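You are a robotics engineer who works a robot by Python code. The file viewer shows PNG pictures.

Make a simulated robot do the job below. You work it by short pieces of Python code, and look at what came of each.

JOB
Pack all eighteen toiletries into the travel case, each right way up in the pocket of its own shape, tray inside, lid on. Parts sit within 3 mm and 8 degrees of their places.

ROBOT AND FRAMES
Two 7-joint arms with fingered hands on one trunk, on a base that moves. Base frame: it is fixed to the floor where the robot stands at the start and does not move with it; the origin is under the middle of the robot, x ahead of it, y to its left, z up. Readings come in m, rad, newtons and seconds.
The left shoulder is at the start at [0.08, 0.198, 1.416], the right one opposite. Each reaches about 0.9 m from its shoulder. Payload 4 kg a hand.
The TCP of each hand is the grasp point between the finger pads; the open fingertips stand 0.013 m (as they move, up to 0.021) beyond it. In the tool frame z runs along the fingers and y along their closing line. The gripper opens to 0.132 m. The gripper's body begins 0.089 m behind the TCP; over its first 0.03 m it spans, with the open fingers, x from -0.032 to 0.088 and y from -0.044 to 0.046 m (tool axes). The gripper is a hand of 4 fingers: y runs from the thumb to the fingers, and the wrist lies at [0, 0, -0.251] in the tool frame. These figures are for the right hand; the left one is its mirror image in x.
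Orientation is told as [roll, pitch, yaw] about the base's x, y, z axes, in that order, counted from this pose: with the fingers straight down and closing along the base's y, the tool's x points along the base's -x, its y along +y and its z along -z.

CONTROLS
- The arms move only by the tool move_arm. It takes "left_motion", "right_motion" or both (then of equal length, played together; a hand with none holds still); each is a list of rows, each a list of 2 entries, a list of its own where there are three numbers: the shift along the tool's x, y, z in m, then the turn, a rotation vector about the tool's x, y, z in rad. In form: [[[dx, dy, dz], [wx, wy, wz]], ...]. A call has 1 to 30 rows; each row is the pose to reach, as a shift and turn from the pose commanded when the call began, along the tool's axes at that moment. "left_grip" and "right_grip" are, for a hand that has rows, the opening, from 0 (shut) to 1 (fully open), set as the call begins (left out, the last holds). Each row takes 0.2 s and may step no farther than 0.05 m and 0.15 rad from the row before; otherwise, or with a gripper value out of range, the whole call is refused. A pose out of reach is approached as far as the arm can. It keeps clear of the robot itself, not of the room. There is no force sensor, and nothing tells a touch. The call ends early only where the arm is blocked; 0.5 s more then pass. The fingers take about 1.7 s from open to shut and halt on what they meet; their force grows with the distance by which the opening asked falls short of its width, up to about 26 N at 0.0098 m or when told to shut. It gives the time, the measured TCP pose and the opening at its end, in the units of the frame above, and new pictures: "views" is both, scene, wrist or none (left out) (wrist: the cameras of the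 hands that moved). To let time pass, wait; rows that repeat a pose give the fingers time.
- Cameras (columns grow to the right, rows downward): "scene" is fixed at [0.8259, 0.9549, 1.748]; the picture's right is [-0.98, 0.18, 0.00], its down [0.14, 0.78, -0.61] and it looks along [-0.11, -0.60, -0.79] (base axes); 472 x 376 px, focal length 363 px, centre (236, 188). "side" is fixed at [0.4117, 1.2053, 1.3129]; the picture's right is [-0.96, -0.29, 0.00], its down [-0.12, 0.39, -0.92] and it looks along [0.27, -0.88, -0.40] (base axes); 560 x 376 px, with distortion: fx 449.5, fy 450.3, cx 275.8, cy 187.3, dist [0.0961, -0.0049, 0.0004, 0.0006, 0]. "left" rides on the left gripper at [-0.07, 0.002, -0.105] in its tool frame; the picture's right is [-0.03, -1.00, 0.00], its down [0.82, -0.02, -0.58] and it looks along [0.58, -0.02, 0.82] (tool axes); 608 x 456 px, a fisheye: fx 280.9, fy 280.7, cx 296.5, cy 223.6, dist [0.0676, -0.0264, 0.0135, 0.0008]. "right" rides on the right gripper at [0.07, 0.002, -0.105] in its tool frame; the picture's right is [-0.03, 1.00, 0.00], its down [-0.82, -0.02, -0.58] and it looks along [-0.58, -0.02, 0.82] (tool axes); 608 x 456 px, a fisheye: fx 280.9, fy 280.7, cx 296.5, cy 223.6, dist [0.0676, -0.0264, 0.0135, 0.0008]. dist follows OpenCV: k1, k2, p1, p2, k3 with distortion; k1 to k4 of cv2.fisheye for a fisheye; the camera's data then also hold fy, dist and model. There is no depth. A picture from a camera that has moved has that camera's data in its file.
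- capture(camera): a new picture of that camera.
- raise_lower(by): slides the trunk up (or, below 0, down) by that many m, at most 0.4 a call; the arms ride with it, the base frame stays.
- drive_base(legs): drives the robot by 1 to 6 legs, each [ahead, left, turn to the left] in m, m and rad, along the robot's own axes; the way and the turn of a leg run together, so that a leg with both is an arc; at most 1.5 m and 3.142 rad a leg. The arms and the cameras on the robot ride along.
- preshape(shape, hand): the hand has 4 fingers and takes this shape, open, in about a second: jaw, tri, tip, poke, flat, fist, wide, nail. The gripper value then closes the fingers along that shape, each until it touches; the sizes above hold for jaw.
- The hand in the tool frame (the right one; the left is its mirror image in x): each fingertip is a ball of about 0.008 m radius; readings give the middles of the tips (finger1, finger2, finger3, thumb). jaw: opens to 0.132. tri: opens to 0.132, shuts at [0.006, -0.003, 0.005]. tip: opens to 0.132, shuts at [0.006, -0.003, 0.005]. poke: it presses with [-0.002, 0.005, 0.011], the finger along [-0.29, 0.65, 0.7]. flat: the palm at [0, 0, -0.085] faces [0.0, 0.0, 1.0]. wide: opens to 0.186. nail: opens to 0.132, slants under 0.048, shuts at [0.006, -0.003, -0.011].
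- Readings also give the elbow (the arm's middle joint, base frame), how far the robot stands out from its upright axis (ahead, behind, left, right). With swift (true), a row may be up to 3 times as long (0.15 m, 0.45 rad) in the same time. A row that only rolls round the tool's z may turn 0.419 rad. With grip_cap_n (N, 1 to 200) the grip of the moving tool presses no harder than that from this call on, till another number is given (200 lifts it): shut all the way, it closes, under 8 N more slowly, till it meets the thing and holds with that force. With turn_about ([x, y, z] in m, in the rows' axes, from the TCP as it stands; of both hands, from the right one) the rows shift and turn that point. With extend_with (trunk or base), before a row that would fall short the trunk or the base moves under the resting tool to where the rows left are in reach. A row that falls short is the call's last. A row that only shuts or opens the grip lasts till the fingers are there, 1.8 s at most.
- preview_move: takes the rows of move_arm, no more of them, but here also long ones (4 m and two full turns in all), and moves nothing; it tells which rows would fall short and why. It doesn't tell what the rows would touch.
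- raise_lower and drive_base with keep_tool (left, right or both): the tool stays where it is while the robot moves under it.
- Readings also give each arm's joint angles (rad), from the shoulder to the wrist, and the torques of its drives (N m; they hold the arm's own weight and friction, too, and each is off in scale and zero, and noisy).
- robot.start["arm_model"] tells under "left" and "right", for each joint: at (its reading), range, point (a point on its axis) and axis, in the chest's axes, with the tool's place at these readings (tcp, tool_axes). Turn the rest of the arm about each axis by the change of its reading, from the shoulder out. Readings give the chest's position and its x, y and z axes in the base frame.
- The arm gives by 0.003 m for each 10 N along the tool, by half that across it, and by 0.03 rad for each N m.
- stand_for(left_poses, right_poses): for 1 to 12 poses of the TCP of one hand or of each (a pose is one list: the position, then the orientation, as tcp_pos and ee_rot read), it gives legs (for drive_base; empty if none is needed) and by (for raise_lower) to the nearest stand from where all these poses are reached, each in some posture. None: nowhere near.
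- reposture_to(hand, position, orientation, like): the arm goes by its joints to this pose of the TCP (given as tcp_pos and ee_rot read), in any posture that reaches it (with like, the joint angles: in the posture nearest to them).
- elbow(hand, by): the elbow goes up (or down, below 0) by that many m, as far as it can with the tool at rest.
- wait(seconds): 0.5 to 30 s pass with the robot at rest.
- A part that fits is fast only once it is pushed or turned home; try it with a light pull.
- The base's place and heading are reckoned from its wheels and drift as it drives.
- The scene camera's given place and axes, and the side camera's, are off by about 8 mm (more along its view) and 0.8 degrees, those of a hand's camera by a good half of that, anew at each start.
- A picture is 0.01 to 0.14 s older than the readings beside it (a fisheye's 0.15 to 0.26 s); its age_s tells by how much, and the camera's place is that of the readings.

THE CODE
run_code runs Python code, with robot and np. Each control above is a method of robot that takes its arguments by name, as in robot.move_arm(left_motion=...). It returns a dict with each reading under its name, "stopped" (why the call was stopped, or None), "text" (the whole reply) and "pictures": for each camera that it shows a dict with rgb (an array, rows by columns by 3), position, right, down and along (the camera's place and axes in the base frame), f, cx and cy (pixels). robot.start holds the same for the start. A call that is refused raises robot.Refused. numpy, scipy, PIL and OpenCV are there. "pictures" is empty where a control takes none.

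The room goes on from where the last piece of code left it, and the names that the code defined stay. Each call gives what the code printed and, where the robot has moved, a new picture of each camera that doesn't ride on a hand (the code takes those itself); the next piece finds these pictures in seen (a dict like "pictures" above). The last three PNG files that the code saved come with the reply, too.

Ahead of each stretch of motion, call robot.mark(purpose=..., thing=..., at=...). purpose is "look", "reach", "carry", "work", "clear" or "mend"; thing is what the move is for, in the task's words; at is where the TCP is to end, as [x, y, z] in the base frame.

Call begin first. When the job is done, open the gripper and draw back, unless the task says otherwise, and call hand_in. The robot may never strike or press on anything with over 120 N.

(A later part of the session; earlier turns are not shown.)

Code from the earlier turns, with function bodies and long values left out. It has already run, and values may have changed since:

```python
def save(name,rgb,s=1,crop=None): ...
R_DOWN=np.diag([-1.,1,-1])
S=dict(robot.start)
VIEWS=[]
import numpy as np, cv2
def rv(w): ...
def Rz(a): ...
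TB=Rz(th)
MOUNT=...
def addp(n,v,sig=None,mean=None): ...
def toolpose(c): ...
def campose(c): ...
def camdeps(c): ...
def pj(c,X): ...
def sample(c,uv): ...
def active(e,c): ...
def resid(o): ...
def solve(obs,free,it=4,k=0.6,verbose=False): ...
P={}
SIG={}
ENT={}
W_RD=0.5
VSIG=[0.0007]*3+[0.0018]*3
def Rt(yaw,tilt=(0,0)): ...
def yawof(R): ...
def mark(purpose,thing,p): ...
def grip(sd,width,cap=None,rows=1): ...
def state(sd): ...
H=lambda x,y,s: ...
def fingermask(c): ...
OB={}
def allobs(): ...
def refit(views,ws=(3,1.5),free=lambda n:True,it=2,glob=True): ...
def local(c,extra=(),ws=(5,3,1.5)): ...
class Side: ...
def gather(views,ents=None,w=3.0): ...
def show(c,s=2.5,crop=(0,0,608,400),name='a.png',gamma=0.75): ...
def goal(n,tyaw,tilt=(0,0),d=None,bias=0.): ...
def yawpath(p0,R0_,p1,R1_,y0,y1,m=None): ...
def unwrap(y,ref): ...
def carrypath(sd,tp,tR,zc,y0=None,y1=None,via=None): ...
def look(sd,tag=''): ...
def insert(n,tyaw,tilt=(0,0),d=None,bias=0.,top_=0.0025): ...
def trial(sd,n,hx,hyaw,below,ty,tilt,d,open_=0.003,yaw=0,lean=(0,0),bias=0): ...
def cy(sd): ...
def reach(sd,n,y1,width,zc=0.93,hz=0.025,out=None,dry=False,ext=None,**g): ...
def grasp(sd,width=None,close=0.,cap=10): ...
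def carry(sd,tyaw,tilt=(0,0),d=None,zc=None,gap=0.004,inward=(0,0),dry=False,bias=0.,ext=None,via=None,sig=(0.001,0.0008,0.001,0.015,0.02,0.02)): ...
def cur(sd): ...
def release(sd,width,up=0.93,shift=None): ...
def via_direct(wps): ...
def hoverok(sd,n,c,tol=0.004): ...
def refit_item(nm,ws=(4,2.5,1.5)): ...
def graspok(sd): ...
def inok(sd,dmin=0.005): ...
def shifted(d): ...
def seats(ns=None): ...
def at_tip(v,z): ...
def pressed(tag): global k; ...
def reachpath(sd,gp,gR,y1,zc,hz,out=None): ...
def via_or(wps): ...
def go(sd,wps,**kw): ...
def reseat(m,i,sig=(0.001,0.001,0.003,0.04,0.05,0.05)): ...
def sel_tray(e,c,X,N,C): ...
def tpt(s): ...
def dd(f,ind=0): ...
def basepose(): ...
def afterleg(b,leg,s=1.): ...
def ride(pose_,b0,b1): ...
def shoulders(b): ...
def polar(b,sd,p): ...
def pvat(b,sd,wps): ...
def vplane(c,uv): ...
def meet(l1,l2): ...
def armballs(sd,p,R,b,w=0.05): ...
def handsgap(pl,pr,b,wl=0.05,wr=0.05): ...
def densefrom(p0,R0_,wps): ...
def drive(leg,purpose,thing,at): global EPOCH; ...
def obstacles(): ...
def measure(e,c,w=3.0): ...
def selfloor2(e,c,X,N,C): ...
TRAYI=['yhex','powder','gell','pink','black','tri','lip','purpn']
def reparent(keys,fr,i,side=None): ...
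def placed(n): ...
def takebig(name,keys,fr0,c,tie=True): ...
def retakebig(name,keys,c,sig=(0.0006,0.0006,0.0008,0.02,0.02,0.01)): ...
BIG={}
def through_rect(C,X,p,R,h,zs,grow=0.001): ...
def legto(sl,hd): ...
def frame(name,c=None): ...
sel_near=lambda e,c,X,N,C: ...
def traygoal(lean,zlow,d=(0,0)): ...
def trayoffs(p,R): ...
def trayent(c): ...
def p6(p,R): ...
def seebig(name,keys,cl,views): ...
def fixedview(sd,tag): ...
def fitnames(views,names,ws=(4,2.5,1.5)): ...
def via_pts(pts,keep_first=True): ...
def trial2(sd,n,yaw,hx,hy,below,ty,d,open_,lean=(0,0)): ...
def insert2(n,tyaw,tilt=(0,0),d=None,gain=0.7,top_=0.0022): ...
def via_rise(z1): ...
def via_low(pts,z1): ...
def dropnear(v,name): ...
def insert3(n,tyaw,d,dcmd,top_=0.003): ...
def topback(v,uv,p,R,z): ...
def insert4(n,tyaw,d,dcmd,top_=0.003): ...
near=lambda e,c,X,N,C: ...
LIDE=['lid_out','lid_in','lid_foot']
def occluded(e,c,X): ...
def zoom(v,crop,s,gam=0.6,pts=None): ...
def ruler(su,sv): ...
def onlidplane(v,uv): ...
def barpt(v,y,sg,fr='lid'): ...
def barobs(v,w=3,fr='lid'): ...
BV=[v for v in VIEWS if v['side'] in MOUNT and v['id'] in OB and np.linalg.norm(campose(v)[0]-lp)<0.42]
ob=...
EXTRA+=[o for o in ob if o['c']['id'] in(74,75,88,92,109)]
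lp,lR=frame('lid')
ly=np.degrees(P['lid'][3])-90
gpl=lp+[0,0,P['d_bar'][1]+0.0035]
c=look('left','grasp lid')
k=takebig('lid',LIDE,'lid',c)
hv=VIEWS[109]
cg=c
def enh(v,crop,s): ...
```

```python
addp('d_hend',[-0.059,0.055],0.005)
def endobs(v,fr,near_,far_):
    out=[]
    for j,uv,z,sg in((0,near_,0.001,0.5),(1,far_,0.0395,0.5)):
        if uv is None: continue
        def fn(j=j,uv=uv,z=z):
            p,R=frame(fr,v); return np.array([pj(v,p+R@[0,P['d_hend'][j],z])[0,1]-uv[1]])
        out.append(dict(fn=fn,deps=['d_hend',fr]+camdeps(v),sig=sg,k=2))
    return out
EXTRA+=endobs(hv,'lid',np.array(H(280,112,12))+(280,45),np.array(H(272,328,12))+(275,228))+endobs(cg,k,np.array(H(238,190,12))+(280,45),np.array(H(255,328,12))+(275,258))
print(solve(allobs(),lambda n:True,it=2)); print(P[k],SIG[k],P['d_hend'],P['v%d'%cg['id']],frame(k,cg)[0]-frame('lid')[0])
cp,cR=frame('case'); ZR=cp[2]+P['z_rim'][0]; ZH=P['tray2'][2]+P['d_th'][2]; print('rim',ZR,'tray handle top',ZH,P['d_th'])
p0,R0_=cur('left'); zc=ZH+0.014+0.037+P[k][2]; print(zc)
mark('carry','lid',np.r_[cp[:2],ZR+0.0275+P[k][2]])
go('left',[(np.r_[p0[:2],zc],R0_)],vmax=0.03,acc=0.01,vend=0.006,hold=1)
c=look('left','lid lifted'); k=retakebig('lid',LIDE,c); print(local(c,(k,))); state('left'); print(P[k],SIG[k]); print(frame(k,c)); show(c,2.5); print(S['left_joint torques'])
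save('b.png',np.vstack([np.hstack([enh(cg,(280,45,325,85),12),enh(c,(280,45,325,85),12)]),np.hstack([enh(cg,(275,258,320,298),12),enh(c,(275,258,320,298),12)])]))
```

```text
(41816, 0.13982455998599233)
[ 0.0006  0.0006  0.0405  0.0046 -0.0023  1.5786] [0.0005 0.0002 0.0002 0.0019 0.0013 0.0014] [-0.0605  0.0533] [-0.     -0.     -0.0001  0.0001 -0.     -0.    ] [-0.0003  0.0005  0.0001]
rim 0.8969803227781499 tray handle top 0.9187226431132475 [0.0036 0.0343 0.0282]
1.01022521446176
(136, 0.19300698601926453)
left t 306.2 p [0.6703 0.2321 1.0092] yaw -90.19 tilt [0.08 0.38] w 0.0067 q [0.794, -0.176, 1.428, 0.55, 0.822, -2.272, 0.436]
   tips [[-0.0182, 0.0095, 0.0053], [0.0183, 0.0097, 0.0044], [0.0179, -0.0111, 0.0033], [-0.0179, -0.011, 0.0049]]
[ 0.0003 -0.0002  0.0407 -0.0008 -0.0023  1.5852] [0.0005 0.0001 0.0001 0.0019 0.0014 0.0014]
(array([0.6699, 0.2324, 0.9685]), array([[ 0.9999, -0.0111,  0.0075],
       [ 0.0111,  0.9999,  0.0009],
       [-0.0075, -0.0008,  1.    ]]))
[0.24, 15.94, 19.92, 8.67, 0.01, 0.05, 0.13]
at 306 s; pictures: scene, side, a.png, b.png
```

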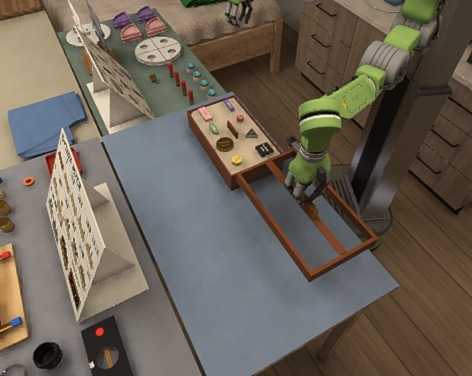

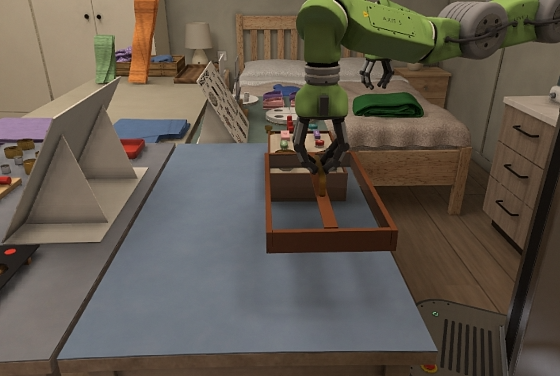

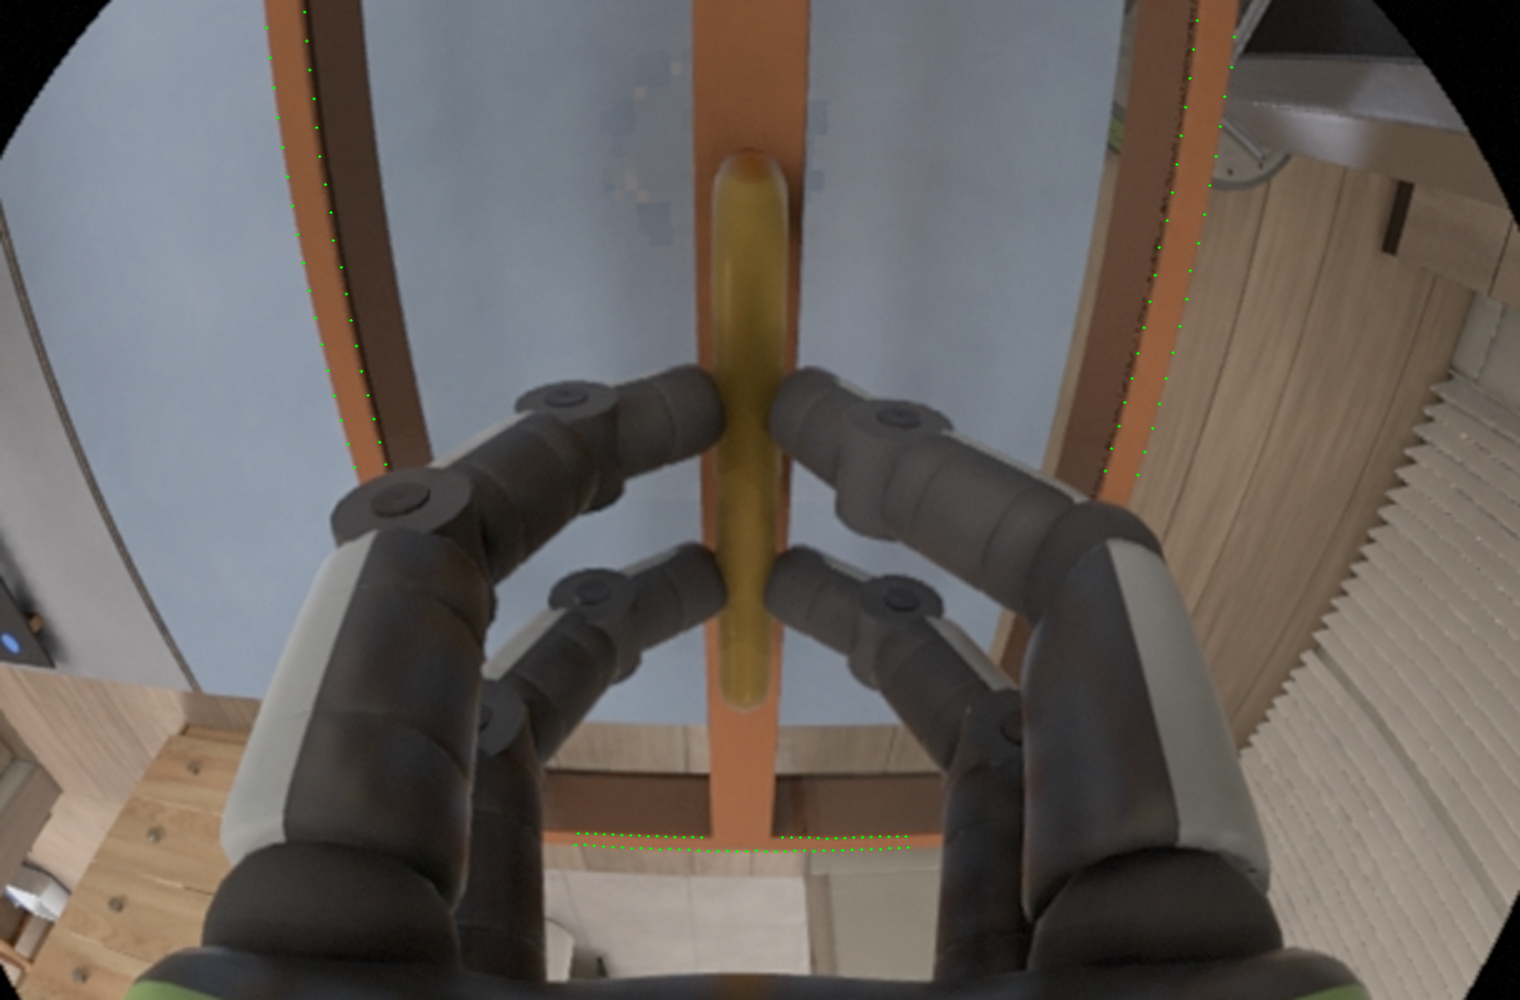

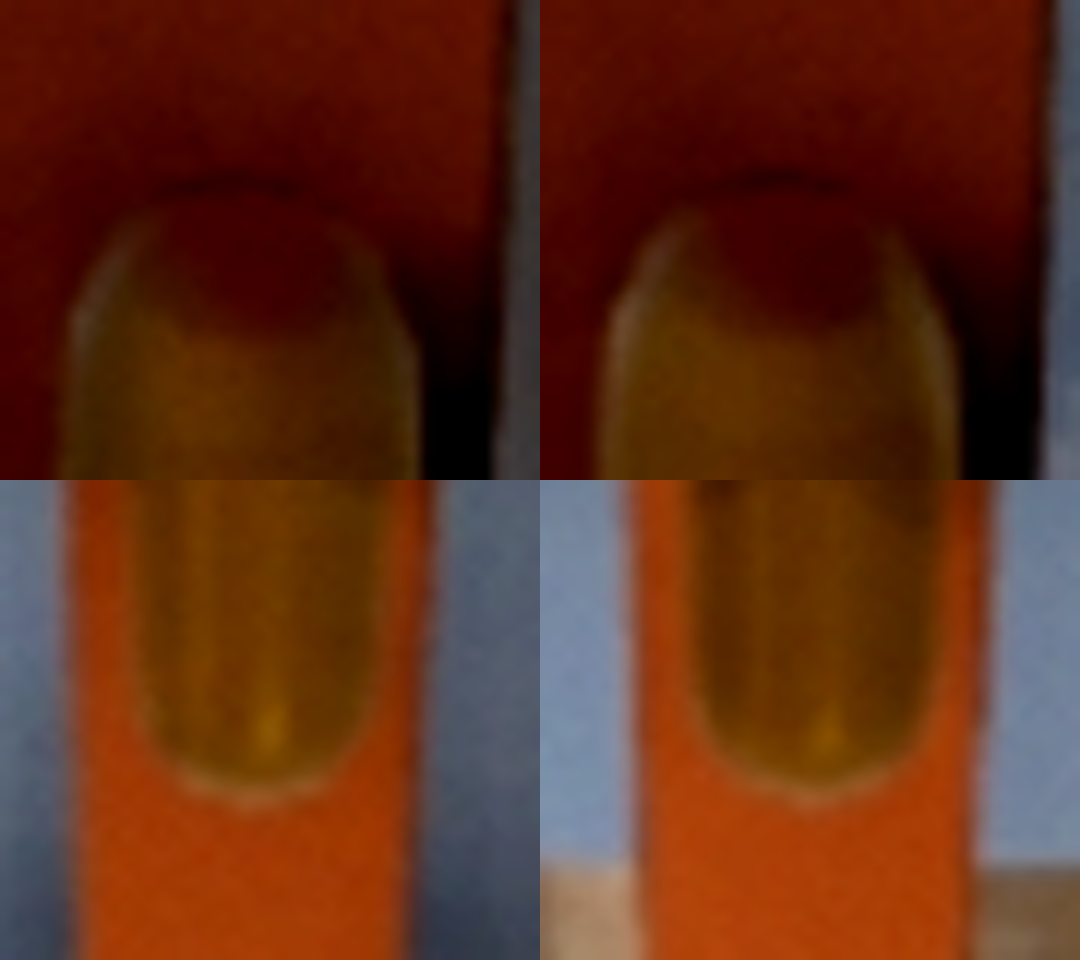

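```python
EXTRA+=endobs(c,k,np.array(H(240,186,12))+(280,45),np.array(H(270,326,12))+(275,258))
def lident(c):
    for e in ENT.values():
        if e.name=='lid_out' and active(e,c): return e
_occl2=occluded
def occluded(e,c,X):
    out=_occl2(e,c,X); t=lident(c)
    if t is not None and t.fr!='lid' and e.fr!=t.fr:
        p,R=frame(t.fr,c); C=campose(c)[0]; di=P['d_lid_in']; do=P['d_lid_out']
        for z in(0,-0.014,-0.0275): out=out|(through_rect(C,X,p,R,do,(z,),0.001)&~through_rect(C,X,p,R,di,(z,),-0.0012))
        ins=through_rect(C,X,p,R,di,(0,),0)
        out=out|(ins&~through_rect(C,X,p,R,di,(-0.0275,),-0.0012)&(((X-p)@R)[:,2]<-0.028))|through_rect(C,X,p,R,(0.0125,di[1]),(0,-0.003),0.0015)
        out=out|(ins&~through_rect(C,X,p,R,do-0.0025,(-0.037,),-0.001)&(((X-p)@R)[:,2]<-0.0375))
    return out
def lidgoal(zbot,d=(0,0)):
    cp,cR=frame('case'); p=np.r_[cp[:2]+d,zbot+0.037]; q=P[BIG['lid']]; Rh=R_DOWN@rv([q[3],q[4],0])@Rz(q[5]); tR=cR@Rh.T; return p-tR@q[:3],tR
def lidoffs(p,R):
    cp,cR=frame('case'); h=P['d_lid_out']-0.0025; out=[]
    for su,sv in((-1,-1),(1,-1),(-1,1),(1,1)):
        X=(p+R@[su*h[0],sv*h[1],-0.037]-cp)@cR; out.append([(su*X[0]-P['d_rim_out'][0])*1000,(sv*X[1]-P['d_rim_out'][1])*1000,(X[2]-P['z_rim'][0])*1000])
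    M=cR.T@R; print('centre',((p-cp)@cR*1000).round(2),'yaw %.2f'%np.degrees(np.arctan2(M[1,0],M[0,0])),'tilt',np.degrees([-R[1,2],R[0,2]]).round(2),'\n skirt gaps (u,v,height over rim) at corners --,+-,-+,++',np.round(out,1).tolist())
tp,tR=lidgoal(ZR+0.0045); p0,R0_=cur('left'); print(tp,p0)
go('left',[(np.array([0.68,0.03,p0[2]+0.002]),tR),(np.r_[tp[:2],p0[2]],tR),(tp,tR)],vmax=0.035,acc=0.01,vend=0.004,blend=0.008,hold=1)
c=look('left','lid over case'); k=retakebig('lid',LIDE,c,(0.0003,0.0006,0.0006,0.02,0.01,0.01)); print(local(c,(k,),ws=(3,2,1.5))); state('left'); print(P[k],P['v%d'%c['id']]); lidoffs(*frame(k,c)); show(c,2.5)
save('b.png',zoom(c,(200,270,400,370),7,0.6))
```

```text
[ 0.6683 -0.1698  0.9792] [0.6703 0.2321 1.0092]
(384, 0.2228904764751487)
left t 310.7 p [ 0.6679 -0.171   0.9808] yaw -91.11 tilt [0.08 0.08] w 0.0067 q [-0.105, -0.038, 1.386, 0.314, 0.688, -2.04, 1.18]
   tips [[-0.0182, 0.0095, 0.0053], [0.0181, 0.0095, 0.0037], [0.0179, -0.0111, 0.0033], [-0.0178, -0.0104, 0.005]]
[ 0.0004  0.      0.0407  0.0013 -0.0058  1.5914] [ 0.0002 -0.002   0.0002  0.0027 -0.0009  0.0013]
centre [-0.28 -1.12 98.86] yaw 0.64 tilt [-0.25  0.01] 
 skirt gaps (u,v,height over rim) at corners --,+-,-+,++ [[-0.4, 3.7, 6.9], [3.0, 1.5, 6.9], [3.6, -1.1, 5.4], [-0.9, 1.1, 5.3]]
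at 311 s; pictures: scene, side, a.png, b.png
```

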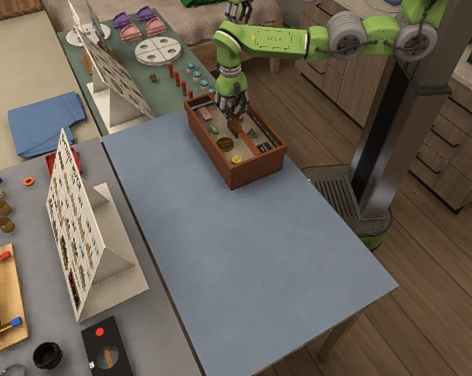

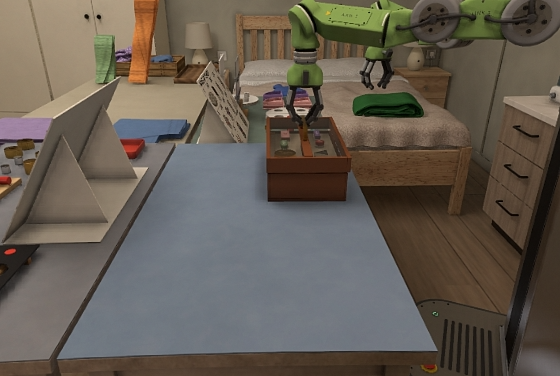

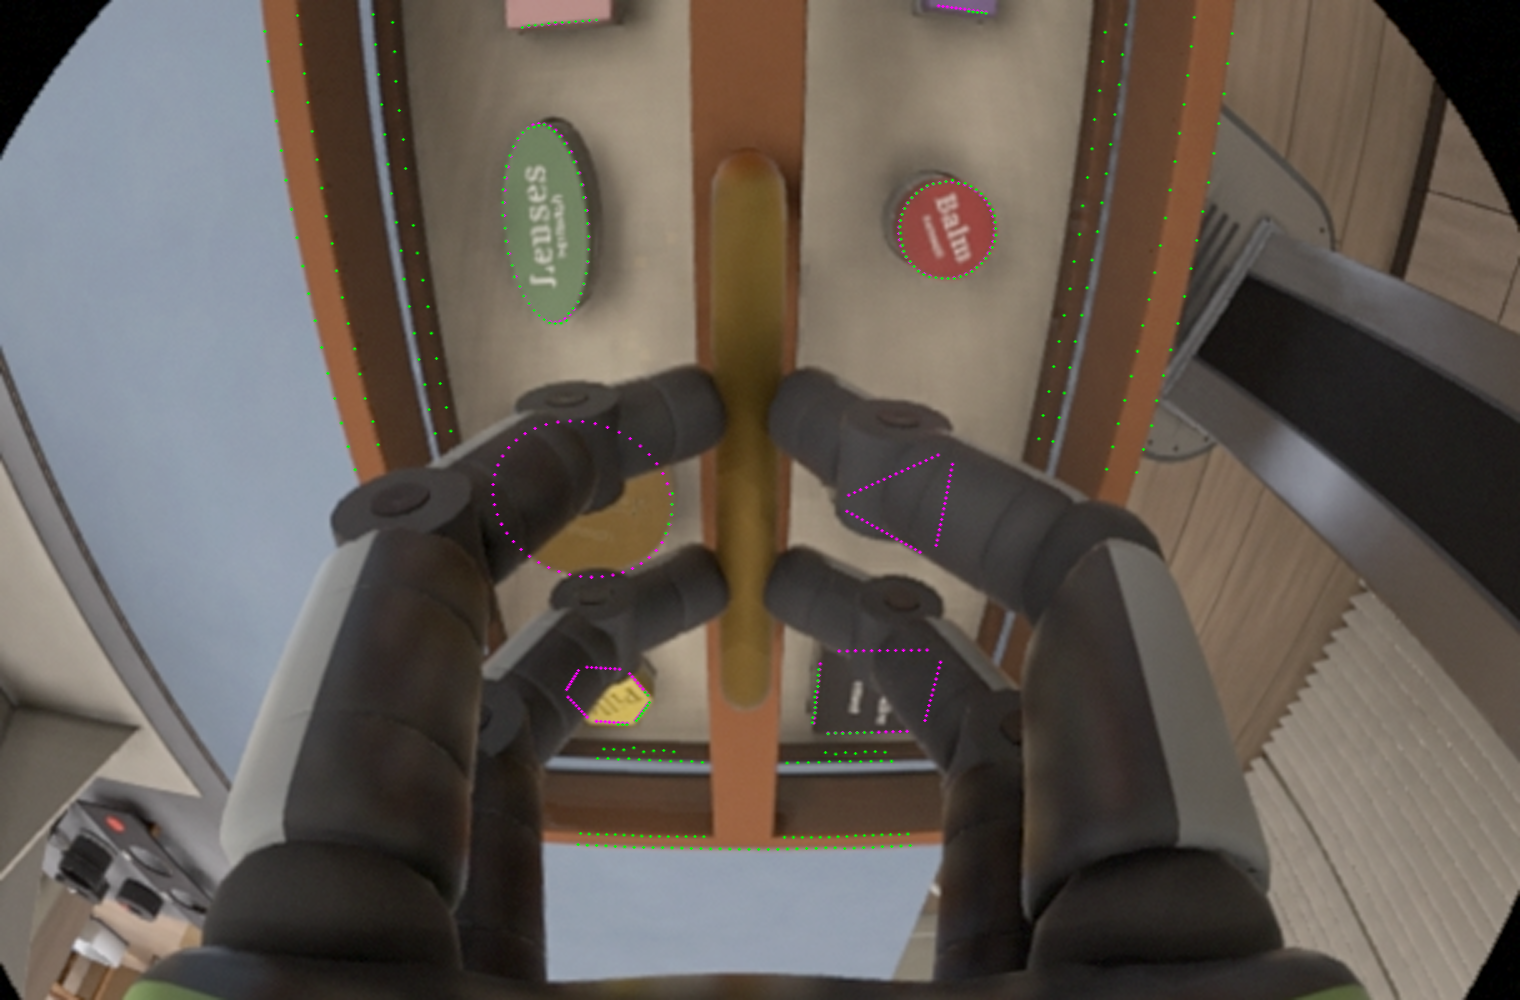

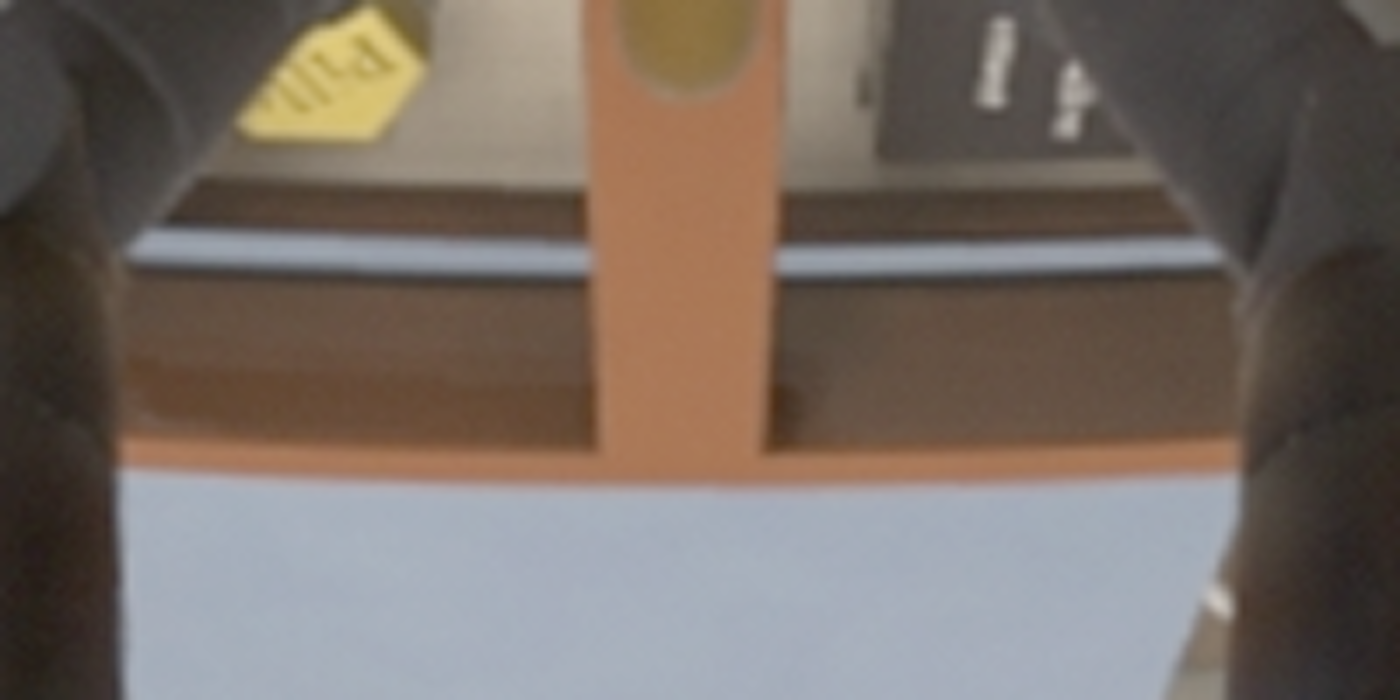

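```python
REFL=VIEWS[c['id']-1]; REFE=(np.array(H(240,186,12))+(280,45),np.array(H(270,326,12))+(275,258))
def endshift(v):
    out=[]
    for q in REFE:
        x0,y0=int(q[0]),int(q[1]); sl=(slice(y0-14,y0+15),slice(x0-13,x0+14)); f=lambda im:cv2.GaussianBlur(((im[...,1]-0.55*im[...,0])/(im.sum(2)+1)*300).astype(np.float32),(0,0),0.7)
        A_=f(REFL['img'])[sl]; B_=f(v['img']); W=np.array([[1,0,x0-13],[0,1,y0-14]],np.float32)
        try: cc,W=cv2.findTransformECC(A_,B_,W,cv2.MOTION_TRANSLATION,(3,100,1e-6),None,1); d=W[:,2]-[x0-13,y0-14]; out.append(q+d if cc>0.9 else None); print('   end shift',d.round(2),round(cc,3))
        except cv2.error: out.append(None)
    return out
def lidlook(tag,c=None,glob=True):
    global EXTRA
    if c is None: c=look('left',tag); retakebig('lid',LIDE,c,(0.0004,0.0006,0.001,0.02,0.015,0.01))
    k=BIG['lid']; EXTRA+=endobs(c,k,*endshift(c)); local(c,(k,),ws=(3,2,1.5))
    if glob: refit([c],(1.5,),it=1)
    state('left'); print(P[k],(SIG[k]*1000).round(2),P['v%d'%c['id']]); lidoffs(*frame(k,c)); return c,k
c,k=lidlook('',c); seats(TRAYI)
e_=(frame(k,c)[0]-frame('case')[0])[:2]
tp,tR=lidgoal(ZR+0.003,e_*0.3); go('left',[(tp,tR)],vmax=0.002,wmax=0.004,acc=0.001,hold=1)
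c,k=lidlook('lid close over case'); show(c,2.5); save('b.png',zoom(c,(200,270,400,370),7,0.6))
```

```text
end shift [-1.31  0.5 ] 0.935
   end shift [ 0.45 -0.34] 0.994
left t 310.7 p [ 0.6679 -0.1709  0.9809] yaw -91.11 tilt [0.05 0.07] w 0.0067 q [-0.105, -0.038, 1.386, 0.314, 0.688, -2.04, 1.18]
   tips [[-0.0182, 0.0095, 0.0053], [0.0181, 0.0095, 0.0037], [0.0179, -0.0111, 0.0033], [-0.0178, -0.0104, 0.005]]
[ 0.0008  0.      0.0408  0.0014 -0.0069  1.5915] [0.39 0.16 0.15 1.89 1.09 1.42] [ 0.0001 -0.0012  0.0003  0.0018 -0.0009  0.0008]
centre [-0.27 -0.62 98.86] yaw 0.64 tilt [-0.34 -0.  ] 
 skirt gaps (u,v,height over rim) at corners --,+-,-+,++ [[-0.4, 3.2, 7.2], [3.0, 1.0, 7.2], [3.6, -0.7, 5.1], [-0.9, 1.5, 5.1]]
yhex    [-1.1  0.7 -8.6] yaw -0.3 tilt [0.3 2.8] sd z 0.5
powder  [-0.4  0.7 -8.5] yaw -0.0 tilt [-0.6 -0.1] sd z 0.3
gell    [ 0.7  0.4 -8.5] yaw -0.4 tilt [-0.6  0.4] sd z 0.2
pink    [-0.3  0.8 -8.5] yaw -0.1 tilt [0.  0.9] sd z 0.1
black   [-0.3 -1.  -8.3] yaw -0.0 tilt [-0.1 -0.7] sd z 0.1
tri     [-0.5 -0.3 -8.3] yaw -0.5 tilt [-0.1  0.2] sd z 0.5
lip     [-0.5  0.1 -8.3] yaw 0.0 tilt [-0.1  0.5] sd z 0.1
purpn   [ 0.1 -0.  -9.2] yaw 0.2 tilt [-0.4  0. ] sd z 2.9
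   end shift [-1.32  0.64] 0.942
   end shift [ 0.29 -0.43] 0.993
left t 312.0 p [ 0.6692 -0.1693  0.9781] yaw -92.10 tilt [0.54 0.06] w 0.0069 q [-0.108, -0.028, 1.37, 0.314, 0.674, -2.035, 1.162]
   tips [[-0.0182, 0.0095, 0.0053], [0.0181, 0.0095, 0.0037], [0.0179, -0.0111, 0.0033], [-0.0178, -0.0104, 0.005]]
[ 0.0009  0.      0.0409  0.005  -0.0068  1.5913] [0.38 0.16 0.15 1.89 1.04 1.43] [-0.0001  0.0005  0.0011  0.002   0.0004  0.0016]
centre [ 0.98  1.42 95.85] yaw -0.37 tilt [ 0.14 -0.21] 
 skirt gaps (u,v,height over rim) at corners --,+-,-+,++ [[1.3, -0.9, 2.3], [1.3, 0.4, 3.0], [-0.9, 3.4, 3.2], [3.6, 2.2, 3.9]]
at 312 s; pictures: scene, side, a.png, b.png
```

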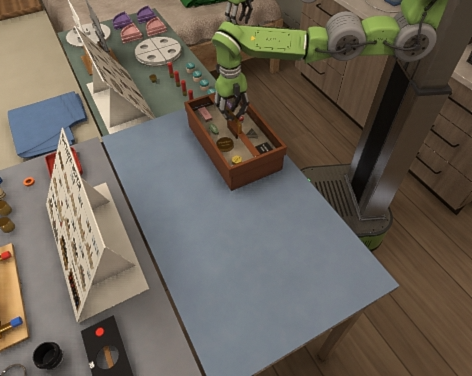

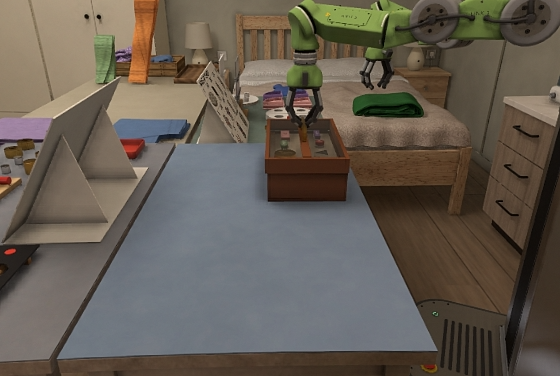

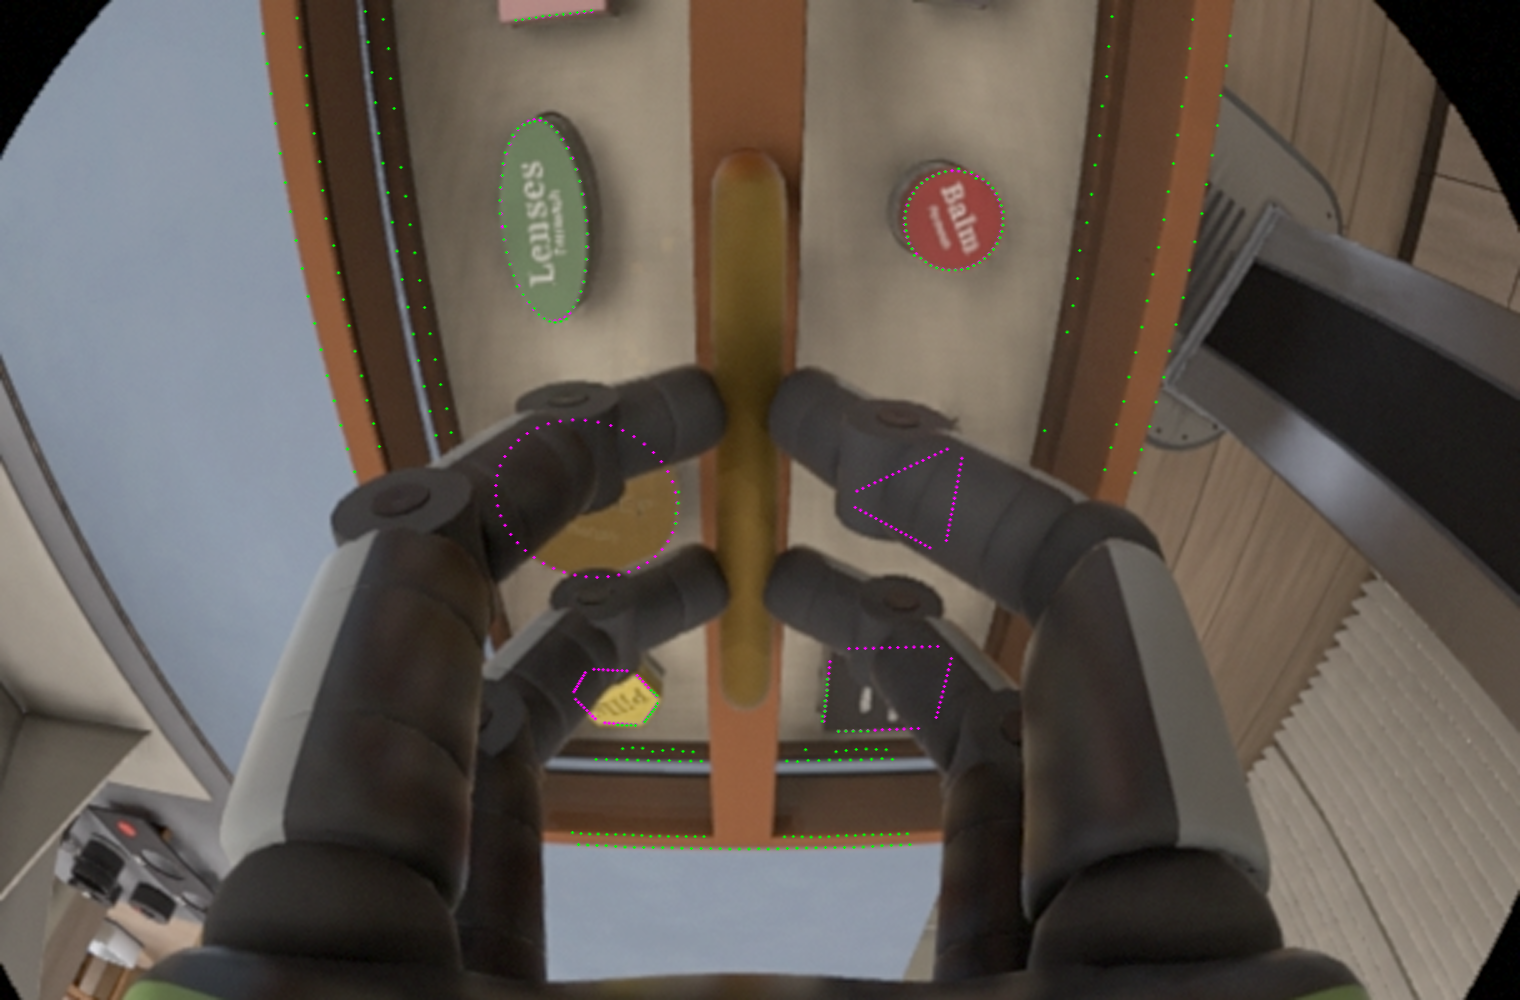

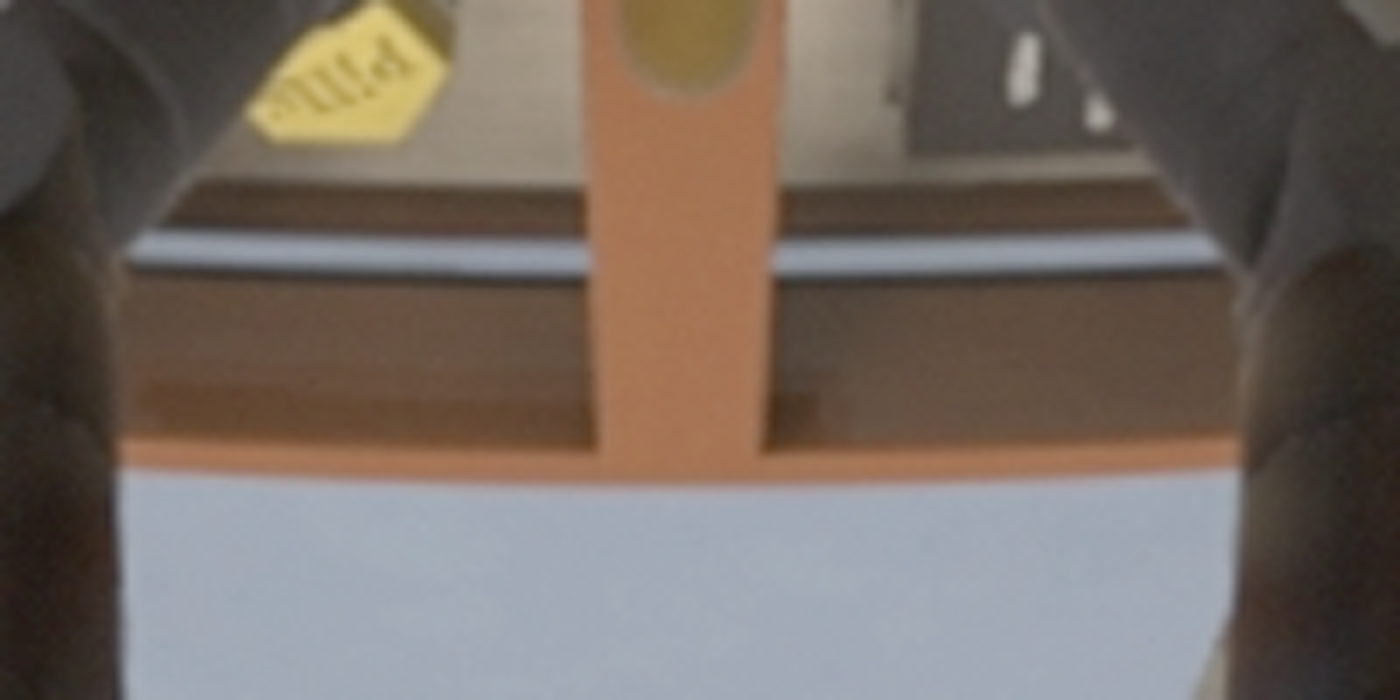

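```python
prev=None
for v in VIEWS:
    if v['side']!='left' or v['id']<14: continue
    x_,y_,h_=v['S']['robot x, y, heading']; sh=(TB.T@(np.array([x_,y_,0])+Rz(h_)@[0.08,0.198,0]))[:2]; p,R=toolpose(v); rad=(p[:2]-sh)/np.linalg.norm(p[:2]-sh); tan=np.array([-rad[1],rad[0]])
    d=P['v%d'%v['id']]; s_=''
    if prev is not None and np.linalg.norm(p-prev[0])<0.03:
        m=(p-prev[0])*1000; rd=(TB.T@(v['rd'][0]-prev[2]['rd'][0]))*1000; s_='moved rad %.1f tan %.1f z %.1f yaw %.2f | reading tan %.1f yaw %.2f | dq %s'%(m[:2]@rad,m[:2]@tan,m[2],yawof(R)-yawof(prev[1]),rd[:2]@tan,yawof(v['rd'][1])-yawof(prev[2]['rd'][1]),((np.array(v['S']['left_joint angles'])-prev[2]['S']['left_joint angles'])*1000).round(0).astype(int).tolist())
    if v['tag'].startswith(('over','in ','tray','lid')): print('%-20s vis-read rad %5.1f tan %5.1f yaw %5.2f'%(v['tag'],d[:2]@rad*1000,d[:2]@tan*1000,np.degrees(d[5])),s_)
    prev=(p,R,v)
print(W_RD,VSIG)
```

```text
over brown           vis-read rad  -0.1 tan   0.6 yaw  0.06 
in brown             vis-read rad  -0.2 tan   0.7 yaw -0.02 moved rad 0.5 tan -3.6 z -15.1 yaw 359.52 | reading tan -3.1 yaw -0.34 | dq [-16, 19, -40, -22, -45, 61, -28]
over gray            vis-read rad   0.1 tan   0.4 yaw  0.02 
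in gray              vis-read rad   0.2 tan   1.2 yaw  0.13 moved rad -0.3 tan 1.3 z -14.6 yaw 0.03 | reading tan 1.6 yaw -0.00 | dq [-7, 14, -42, -9, -45, 61, -23]
over white           vis-read rad   0.3 tan  -0.4 yaw  0.08 
in white             vis-read rad   0.6 tan  -0.2 yaw  0.03 moved rad -4.2 tan -1.2 z -10.3 yaw -0.48 | reading tan -2.3 yaw -0.48 | dq [-4, -24, -7, 14, -14, 37, -19]
in white again       vis-read rad   1.1 tan  -0.4 yaw  0.05 moved rad 0.5 tan -0.1 z -0.0 yaw 0.02 | reading tan 0.0 yaw 0.00 | dq [0, 0, 0, 0, 0, 0, 0]
over phex            vis-read rad  -0.6 tan   0.1 yaw  0.00 
in phex              vis-read rad  -0.2 tan   0.0 yaw  0.00 moved rad 2.5 tan 0.7 z -13.5 yaw 0.49 | reading tan 1.4 yaw 0.46 | dq [5, 27, -48, -14, -17, 50, -23]
over red             vis-read rad   1.3 tan   1.1 yaw  0.07 
in red               vis-read rad   0.3 tan   0.5 yaw  0.03 moved rad -0.0 tan -0.4 z -13.9 yaw -0.54 | reading tan 1.3 yaw -0.51 | dq [17, 25, -40, -14, 9, 43, -49]
over soap            vis-read rad  -0.8 tan   0.1 yaw  0.02 
in soap              vis-read rad   0.9 tan   0.9 yaw  0.08 moved rad -0.0 tan -0.6 z -11.4 yaw -0.77 | reading tan -0.9 yaw -0.80 | dq [7, 12, -33, -3, -8, 44, -42]
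over blue            vis-read rad  -0.2 tan  -0.8 yaw  0.04 
in blue              vis-read rad  -0.9 tan   0.7 yaw -0.02 moved rad -0.7 tan 1.4 z -13.9 yaw -0.58 | reading tan -0.1 yaw -0.60 | dq [2, 34, -49, -14, -17, 31, -24]
over blue closed     vis-read rad  -1.0 tan  -0.1 yaw  0.02 
over orange          vis-read rad   0.1 tan  -0.7 yaw -0.06 
in orange            vis-read rad   0.3 tan   1.3 yaw  0.01 moved rad 1.3 tan -0.1 z -16.7 yaw 4.57 | reading tan -1.6 yaw 4.45 | dq [2, 80, -62, -38, 9, -9, 82]
tray lifted          vis-read rad  -0.3 tan   0.2 yaw -0.04 
tray over case       vis-read rad   0.3 tan  -0.1 yaw  0.02 
tray entering        vis-read rad  -0.7 tan  -0.1 yaw -0.07 moved rad -0.2 tan 0.2 z -18.9 yaw -0.44 | reading tan 0.0 yaw -0.36 | dq [-8, 7, -52, 8, -49, 63, -30]
tray entering 2      vis-read rad   0.6 tan   0.5 yaw -0.00 moved rad -0.4 tan -1.2 z -4.6 yaw 0.04 | reading tan -1.1 yaw 0.01 | dq [7, -25, -2, 23, 0, 36, -24]
tray down            vis-read rad  -0.3 tan   0.3 yaw -0.06 moved rad 0.5 tan 0.3 z -4.4 yaw 0.43 | reading tan 0.1 yaw 0.46 | dq [1, -5, -12, 9, -11, 27, -7]
over pink            vis-read rad   0.4 tan  -0.8 yaw  0.08 
in pink              vis-read rad  -0.3 tan  -0.6 yaw -0.01 moved rad -1.2 tan 1.7 z -13.2 yaw 0.49 | reading tan 1.3 yaw 0.57 | dq [7, 31, -58, -9, -6, 42, -21]
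over gell            vis-read rad   0.4 tan  -2.1 yaw  0.07 
in gell              vis-read rad  -0.8 tan  -0.7 yaw  0.06 moved rad -1.3 tan 1.5 z -11.9 yaw 0.32 | reading tan 0.8 yaw 0.35 | dq [4, 23, -42, -12, -12, 31, -12]
over purpn           vis-read rad   1.1 tan  -0.6 yaw  0.00 
over purpn again     vis-read rad   1.0 tan  -0.7 yaw -0.01 moved rad -0.0 tan -0.0 z 0.0 yaw -0.01 | reading tan 0.0 yaw 0.00 | dq [0, 0, 0, 0, 0, 0, 0]
in purpn             vis-read rad  -0.1 tan   0.2 yaw  0.04 moved rad -1.8 tan 0.8 z -12.7 yaw 0.49 | reading tan 0.5 yaw 0.29 | dq [3, 22, -50, 8, 0, 16, -3]
over powder          vis-read rad   1.2 tan  -0.2 yaw  0.05 
in powder            vis-read rad   0.0 tan  -0.8 yaw  0.01 moved rad -1.7 tan -0.0 z -11.5 yaw -0.06 | reading tan 0.7 yaw 0.00 | dq [0, 7, -30, -2, -17, 35, -17]
over yhex            vis-read rad   0.6 tan   0.4 yaw -0.02 
in yhex              vis-read rad   0.5 tan   0.4 yaw  0.04 moved rad -0.0 tan -0.8 z -11.8 yaw 2.73 | reading tan -0.5 yaw 2.69 | dq [4, 3, -56, 47, -8, 34, 28]
lid lifted           vis-read rad   0.0 tan   0.0 yaw  0.00 
lid over case        vis-read rad   0.7 tan  -1.1 yaw  0.02 
lid close over case  vis-read rad  -0.3 tan   0.4 yaw  0.09 moved rad 0.3 tan 1.9 z -2.9 yaw -1.00 | reading tan 0.7 yaw -1.09 | dq [-3, 10, -16, 0, -14, 5, -18]
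0.5 [0.0007, 0.0007, 0.0007, 0.0018, 0.0018, 0.0018]
at 312 s; pictures: none, as the robot has not moved
```

```python
def lidpose(d,yaw,tilt,h):
    cp,cR=frame('case'); R=cR@rv(np.radians([tilt[0],tilt[1],0]))@Rz(np.radians(yaw)); p=np.r_[(cp+cR@np.r_[np.array(d)/1000,0])[:2],ZR+h/1000]+R@[0,0,0.037]
    q=P[BIG['lid']]; Rh=R_DOWN@rv([q[3],q[4],0])@Rz(q[5]); tR=R@Rh.T; lidoffs(p,R); return p-tR@q[:3],tR
ZR=P['case'][2]+P['z_rim'][0]
wps=[lidpose((0.9,1.2),-0.25,(-0.9,1.2),1.7),lidpose((0.0,0.0),-0.1,(-0.9,1.2),1.2),lidpose((0.0,0.0),-0.1,(-0.5,0.6),-5.5)]
go('left',wps,blend=0.0005,vmax=0.0015,wmax=0.006,acc=0.001,hold=1)
c,k=lidlook('lid entering',glob=False); show(c,2.5); save('b.png',zoom(c,(200,270,400,370),7,0.6)); print(S['left_joint torques'])
```

```text
centre [ 1.67  1.78 94.4 ] yaw -0.26 tilt [-0.89  1.21] 
 skirt gaps (u,v,height over rim) at corners --,+-,-+,++ [[1.1, -0.4, 6.6], [1.5, 0.5, 2.4], [-0.3, 2.9, 1.0], [2.9, 2.0, -3.2]]
centre [ 0.77  0.58 93.9 ] yaw -0.11 tilt [-0.89  1.21] 
 skirt gaps (u,v,height over rim) at corners --,+-,-+,++ [[1.6, 1.1, 6.1], [1.0, 1.5, 1.9], [1.0, 1.5, 0.5], [1.6, 1.1, -3.7]]
centre [ 0.39  0.32 87.21] yaw -0.10 tilt [-0.49  0.6 ] 
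 skirt gaps (u,v,height over rim) at corners --,+-,-+,++ [[1.6, 1.1, -2.9], [1.0, 1.5, -5.0], [1.0, 1.5, -6.0], [1.6, 1.1, -8.1]]
   end shift [-1.73  0.08] 0.969
   end shift [ 0.55 -0.37] 0.993
left t 314.7 p [ 0.6691 -0.1698  0.9688] yaw -91.77 tilt [-0.11  0.86] w 0.007 q [-0.099, -0.012, 1.34, 0.305, 0.681, -2.012, 1.148]
   tips [[-0.0182, 0.0095, 0.0053], [0.0181, 0.0095, 0.0037], [0.0179, -0.0111, 0.0033], [-0.0188, -0.0101, 0.0048]]
[ 0.0007  0.0003  0.0409  0.0101 -0.0045  1.5946] [0.19 0.12 0.06 1.85 0.67 1.34] [-0.0007  0.0001  0.0007  0.002   0.0015  0.0024]
centre [ 0.62  0.25 86.68] yaw 0.16 tilt [-0.39  0.29] 
 skirt gaps (u,v,height over rim) at corners --,+-,-+,++ [[0.4, 1.6, -4.3], [2.3, 1.0, -5.3], [1.4, 1.0, -6.7], [1.3, 1.6, -7.7]]
[0.49, 19.08, 19.39, 8.2, 0.05, 0.15, 0.09]
at 315 s; pictures: scene, side, a.png, b.png
```

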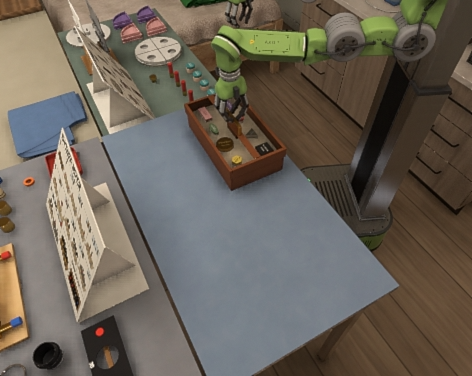

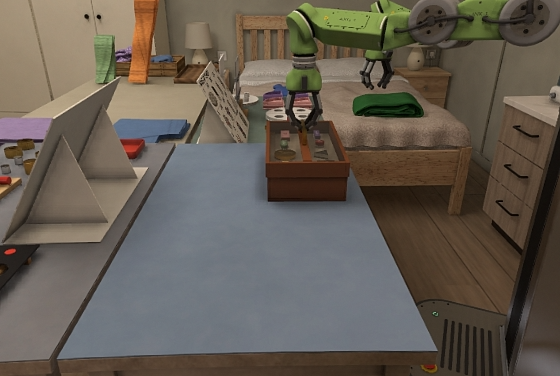

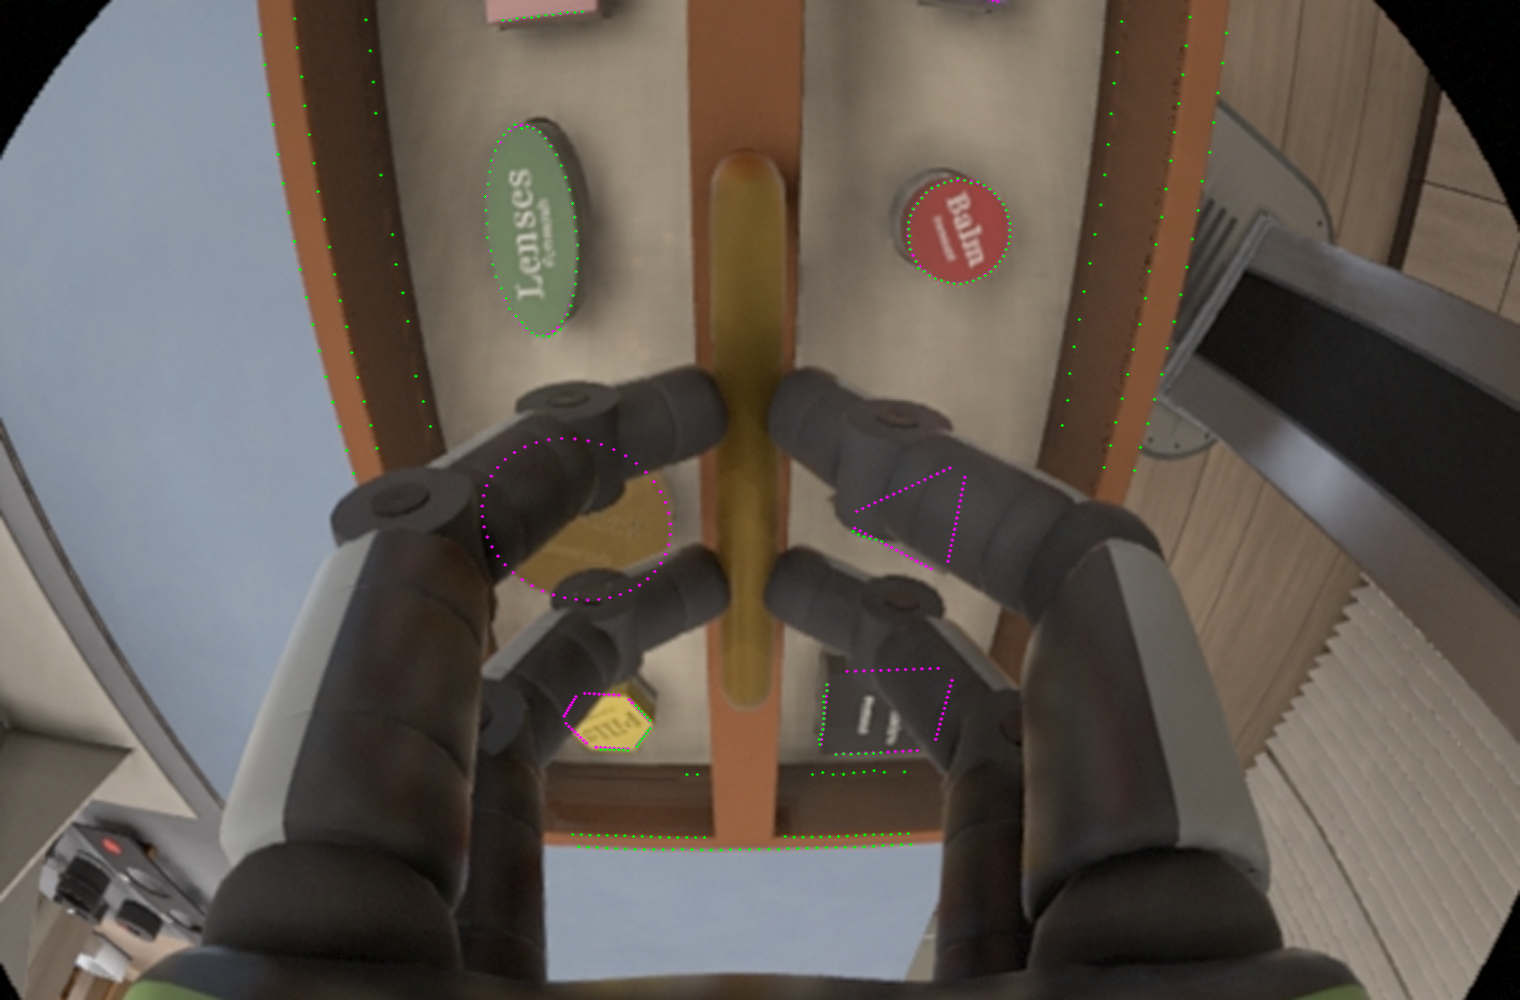

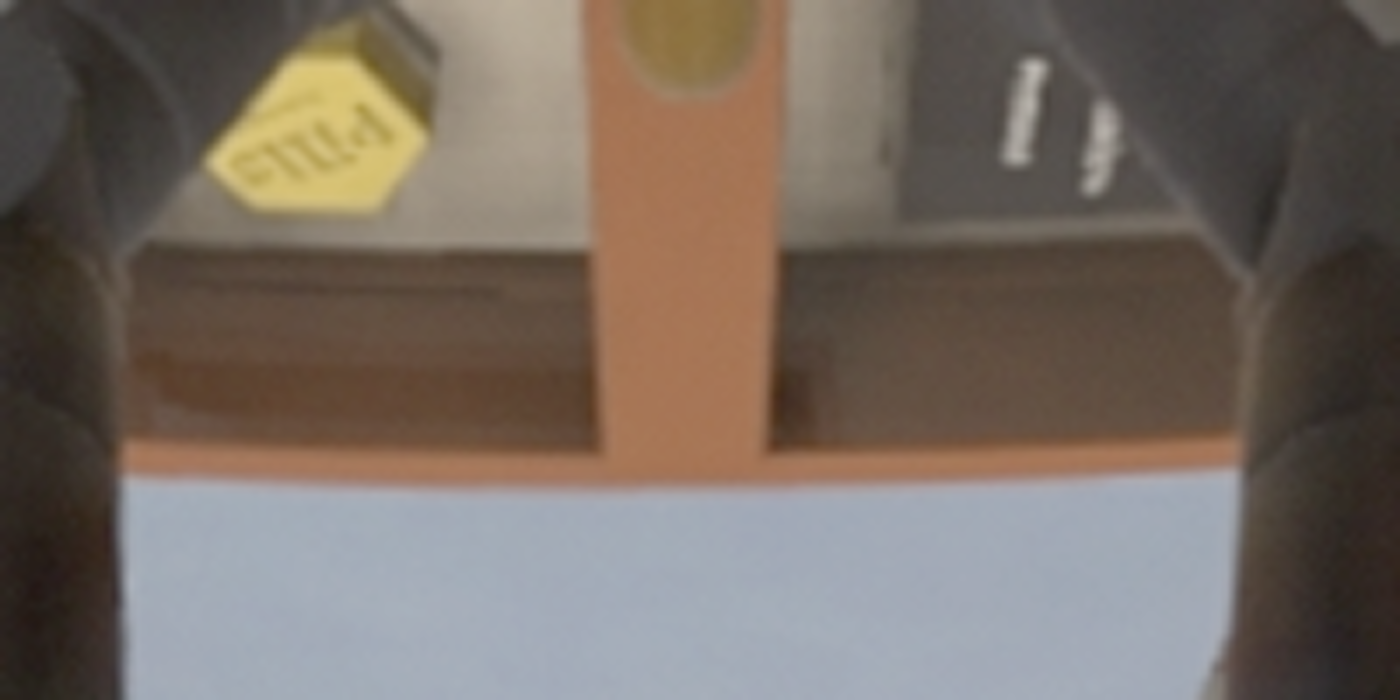

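```python
w1=lidpose((0.1,0.1),0.05,(0,0),-8.5); w2=lidpose((0.1,0.1),0.05,(0,0),-15.0)
mark('work','lid',w1[0]); go('left',[w1,w2],blend=0.0005,vmax=0.003,wmax=0.006,acc=0.002,hold=1)
c,k=lidlook('lid pressed',glob=False); print('aim',w2[0]); show(c,2.5); print(S['left_joint torques'])
```

```text
centre [ 0.1   0.1  84.22] yaw 0.05 tilt [-0.  0.] 
 skirt gaps (u,v,height over rim) at corners --,+-,-+,++ [[1.1, 1.3, -8.5], [1.6, 1.1, -8.5], [1.4, 1.3, -8.5], [1.3, 1.5, -8.5]]
centre [ 0.1   0.1  77.72] yaw 0.05 tilt [-0.  0.] 
 skirt gaps (u,v,height over rim) at corners --,+-,-+,++ [[1.1, 1.3, -15.0], [1.6, 1.1, -15.0], [1.4, 1.3, -15.0], [1.3, 1.5, -15.0]]
   end shift [-1.22  0.33] 0.969
   end shift [0.92 0.51] 0.993
left t 316.0 p [ 0.6686 -0.1704  0.9666] yaw -91.80 tilt [0.34 0.28] w 0.007 q [-0.105, -0.007, 1.326, 0.307, 0.663, -2.0, 1.147]
   tips [[-0.0182, 0.0095, 0.0053], [0.0181, 0.0095, 0.0037], [0.0182, -0.0108, 0.005], [-0.0186, -0.0107, 0.0056]]
[ 0.0007  0.      0.0403  0.0003 -0.0041  1.5946] [0.19 0.11 0.06 1.82 0.65 1.33] [-0.      0.0004  0.0003  0.0021 -0.0003  0.0006]
centre [ 0.27 -0.03 84.97] yaw 0.13 tilt [0.11 0.28] 
 skirt gaps (u,v,height over rim) at corners --,+-,-+,++ [[0.8, 1.5, -7.6], [1.8, 1.0, -8.5], [1.6, 1.1, -6.9], [1.0, 1.5, -7.9]]
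aim [ 0.6684 -0.1702  0.9599]
[0.21, 12.71, 12.46, 4.58, 0.2, 0.44, 0.15]
at 316 s; pictures: scene, side, a.png
```

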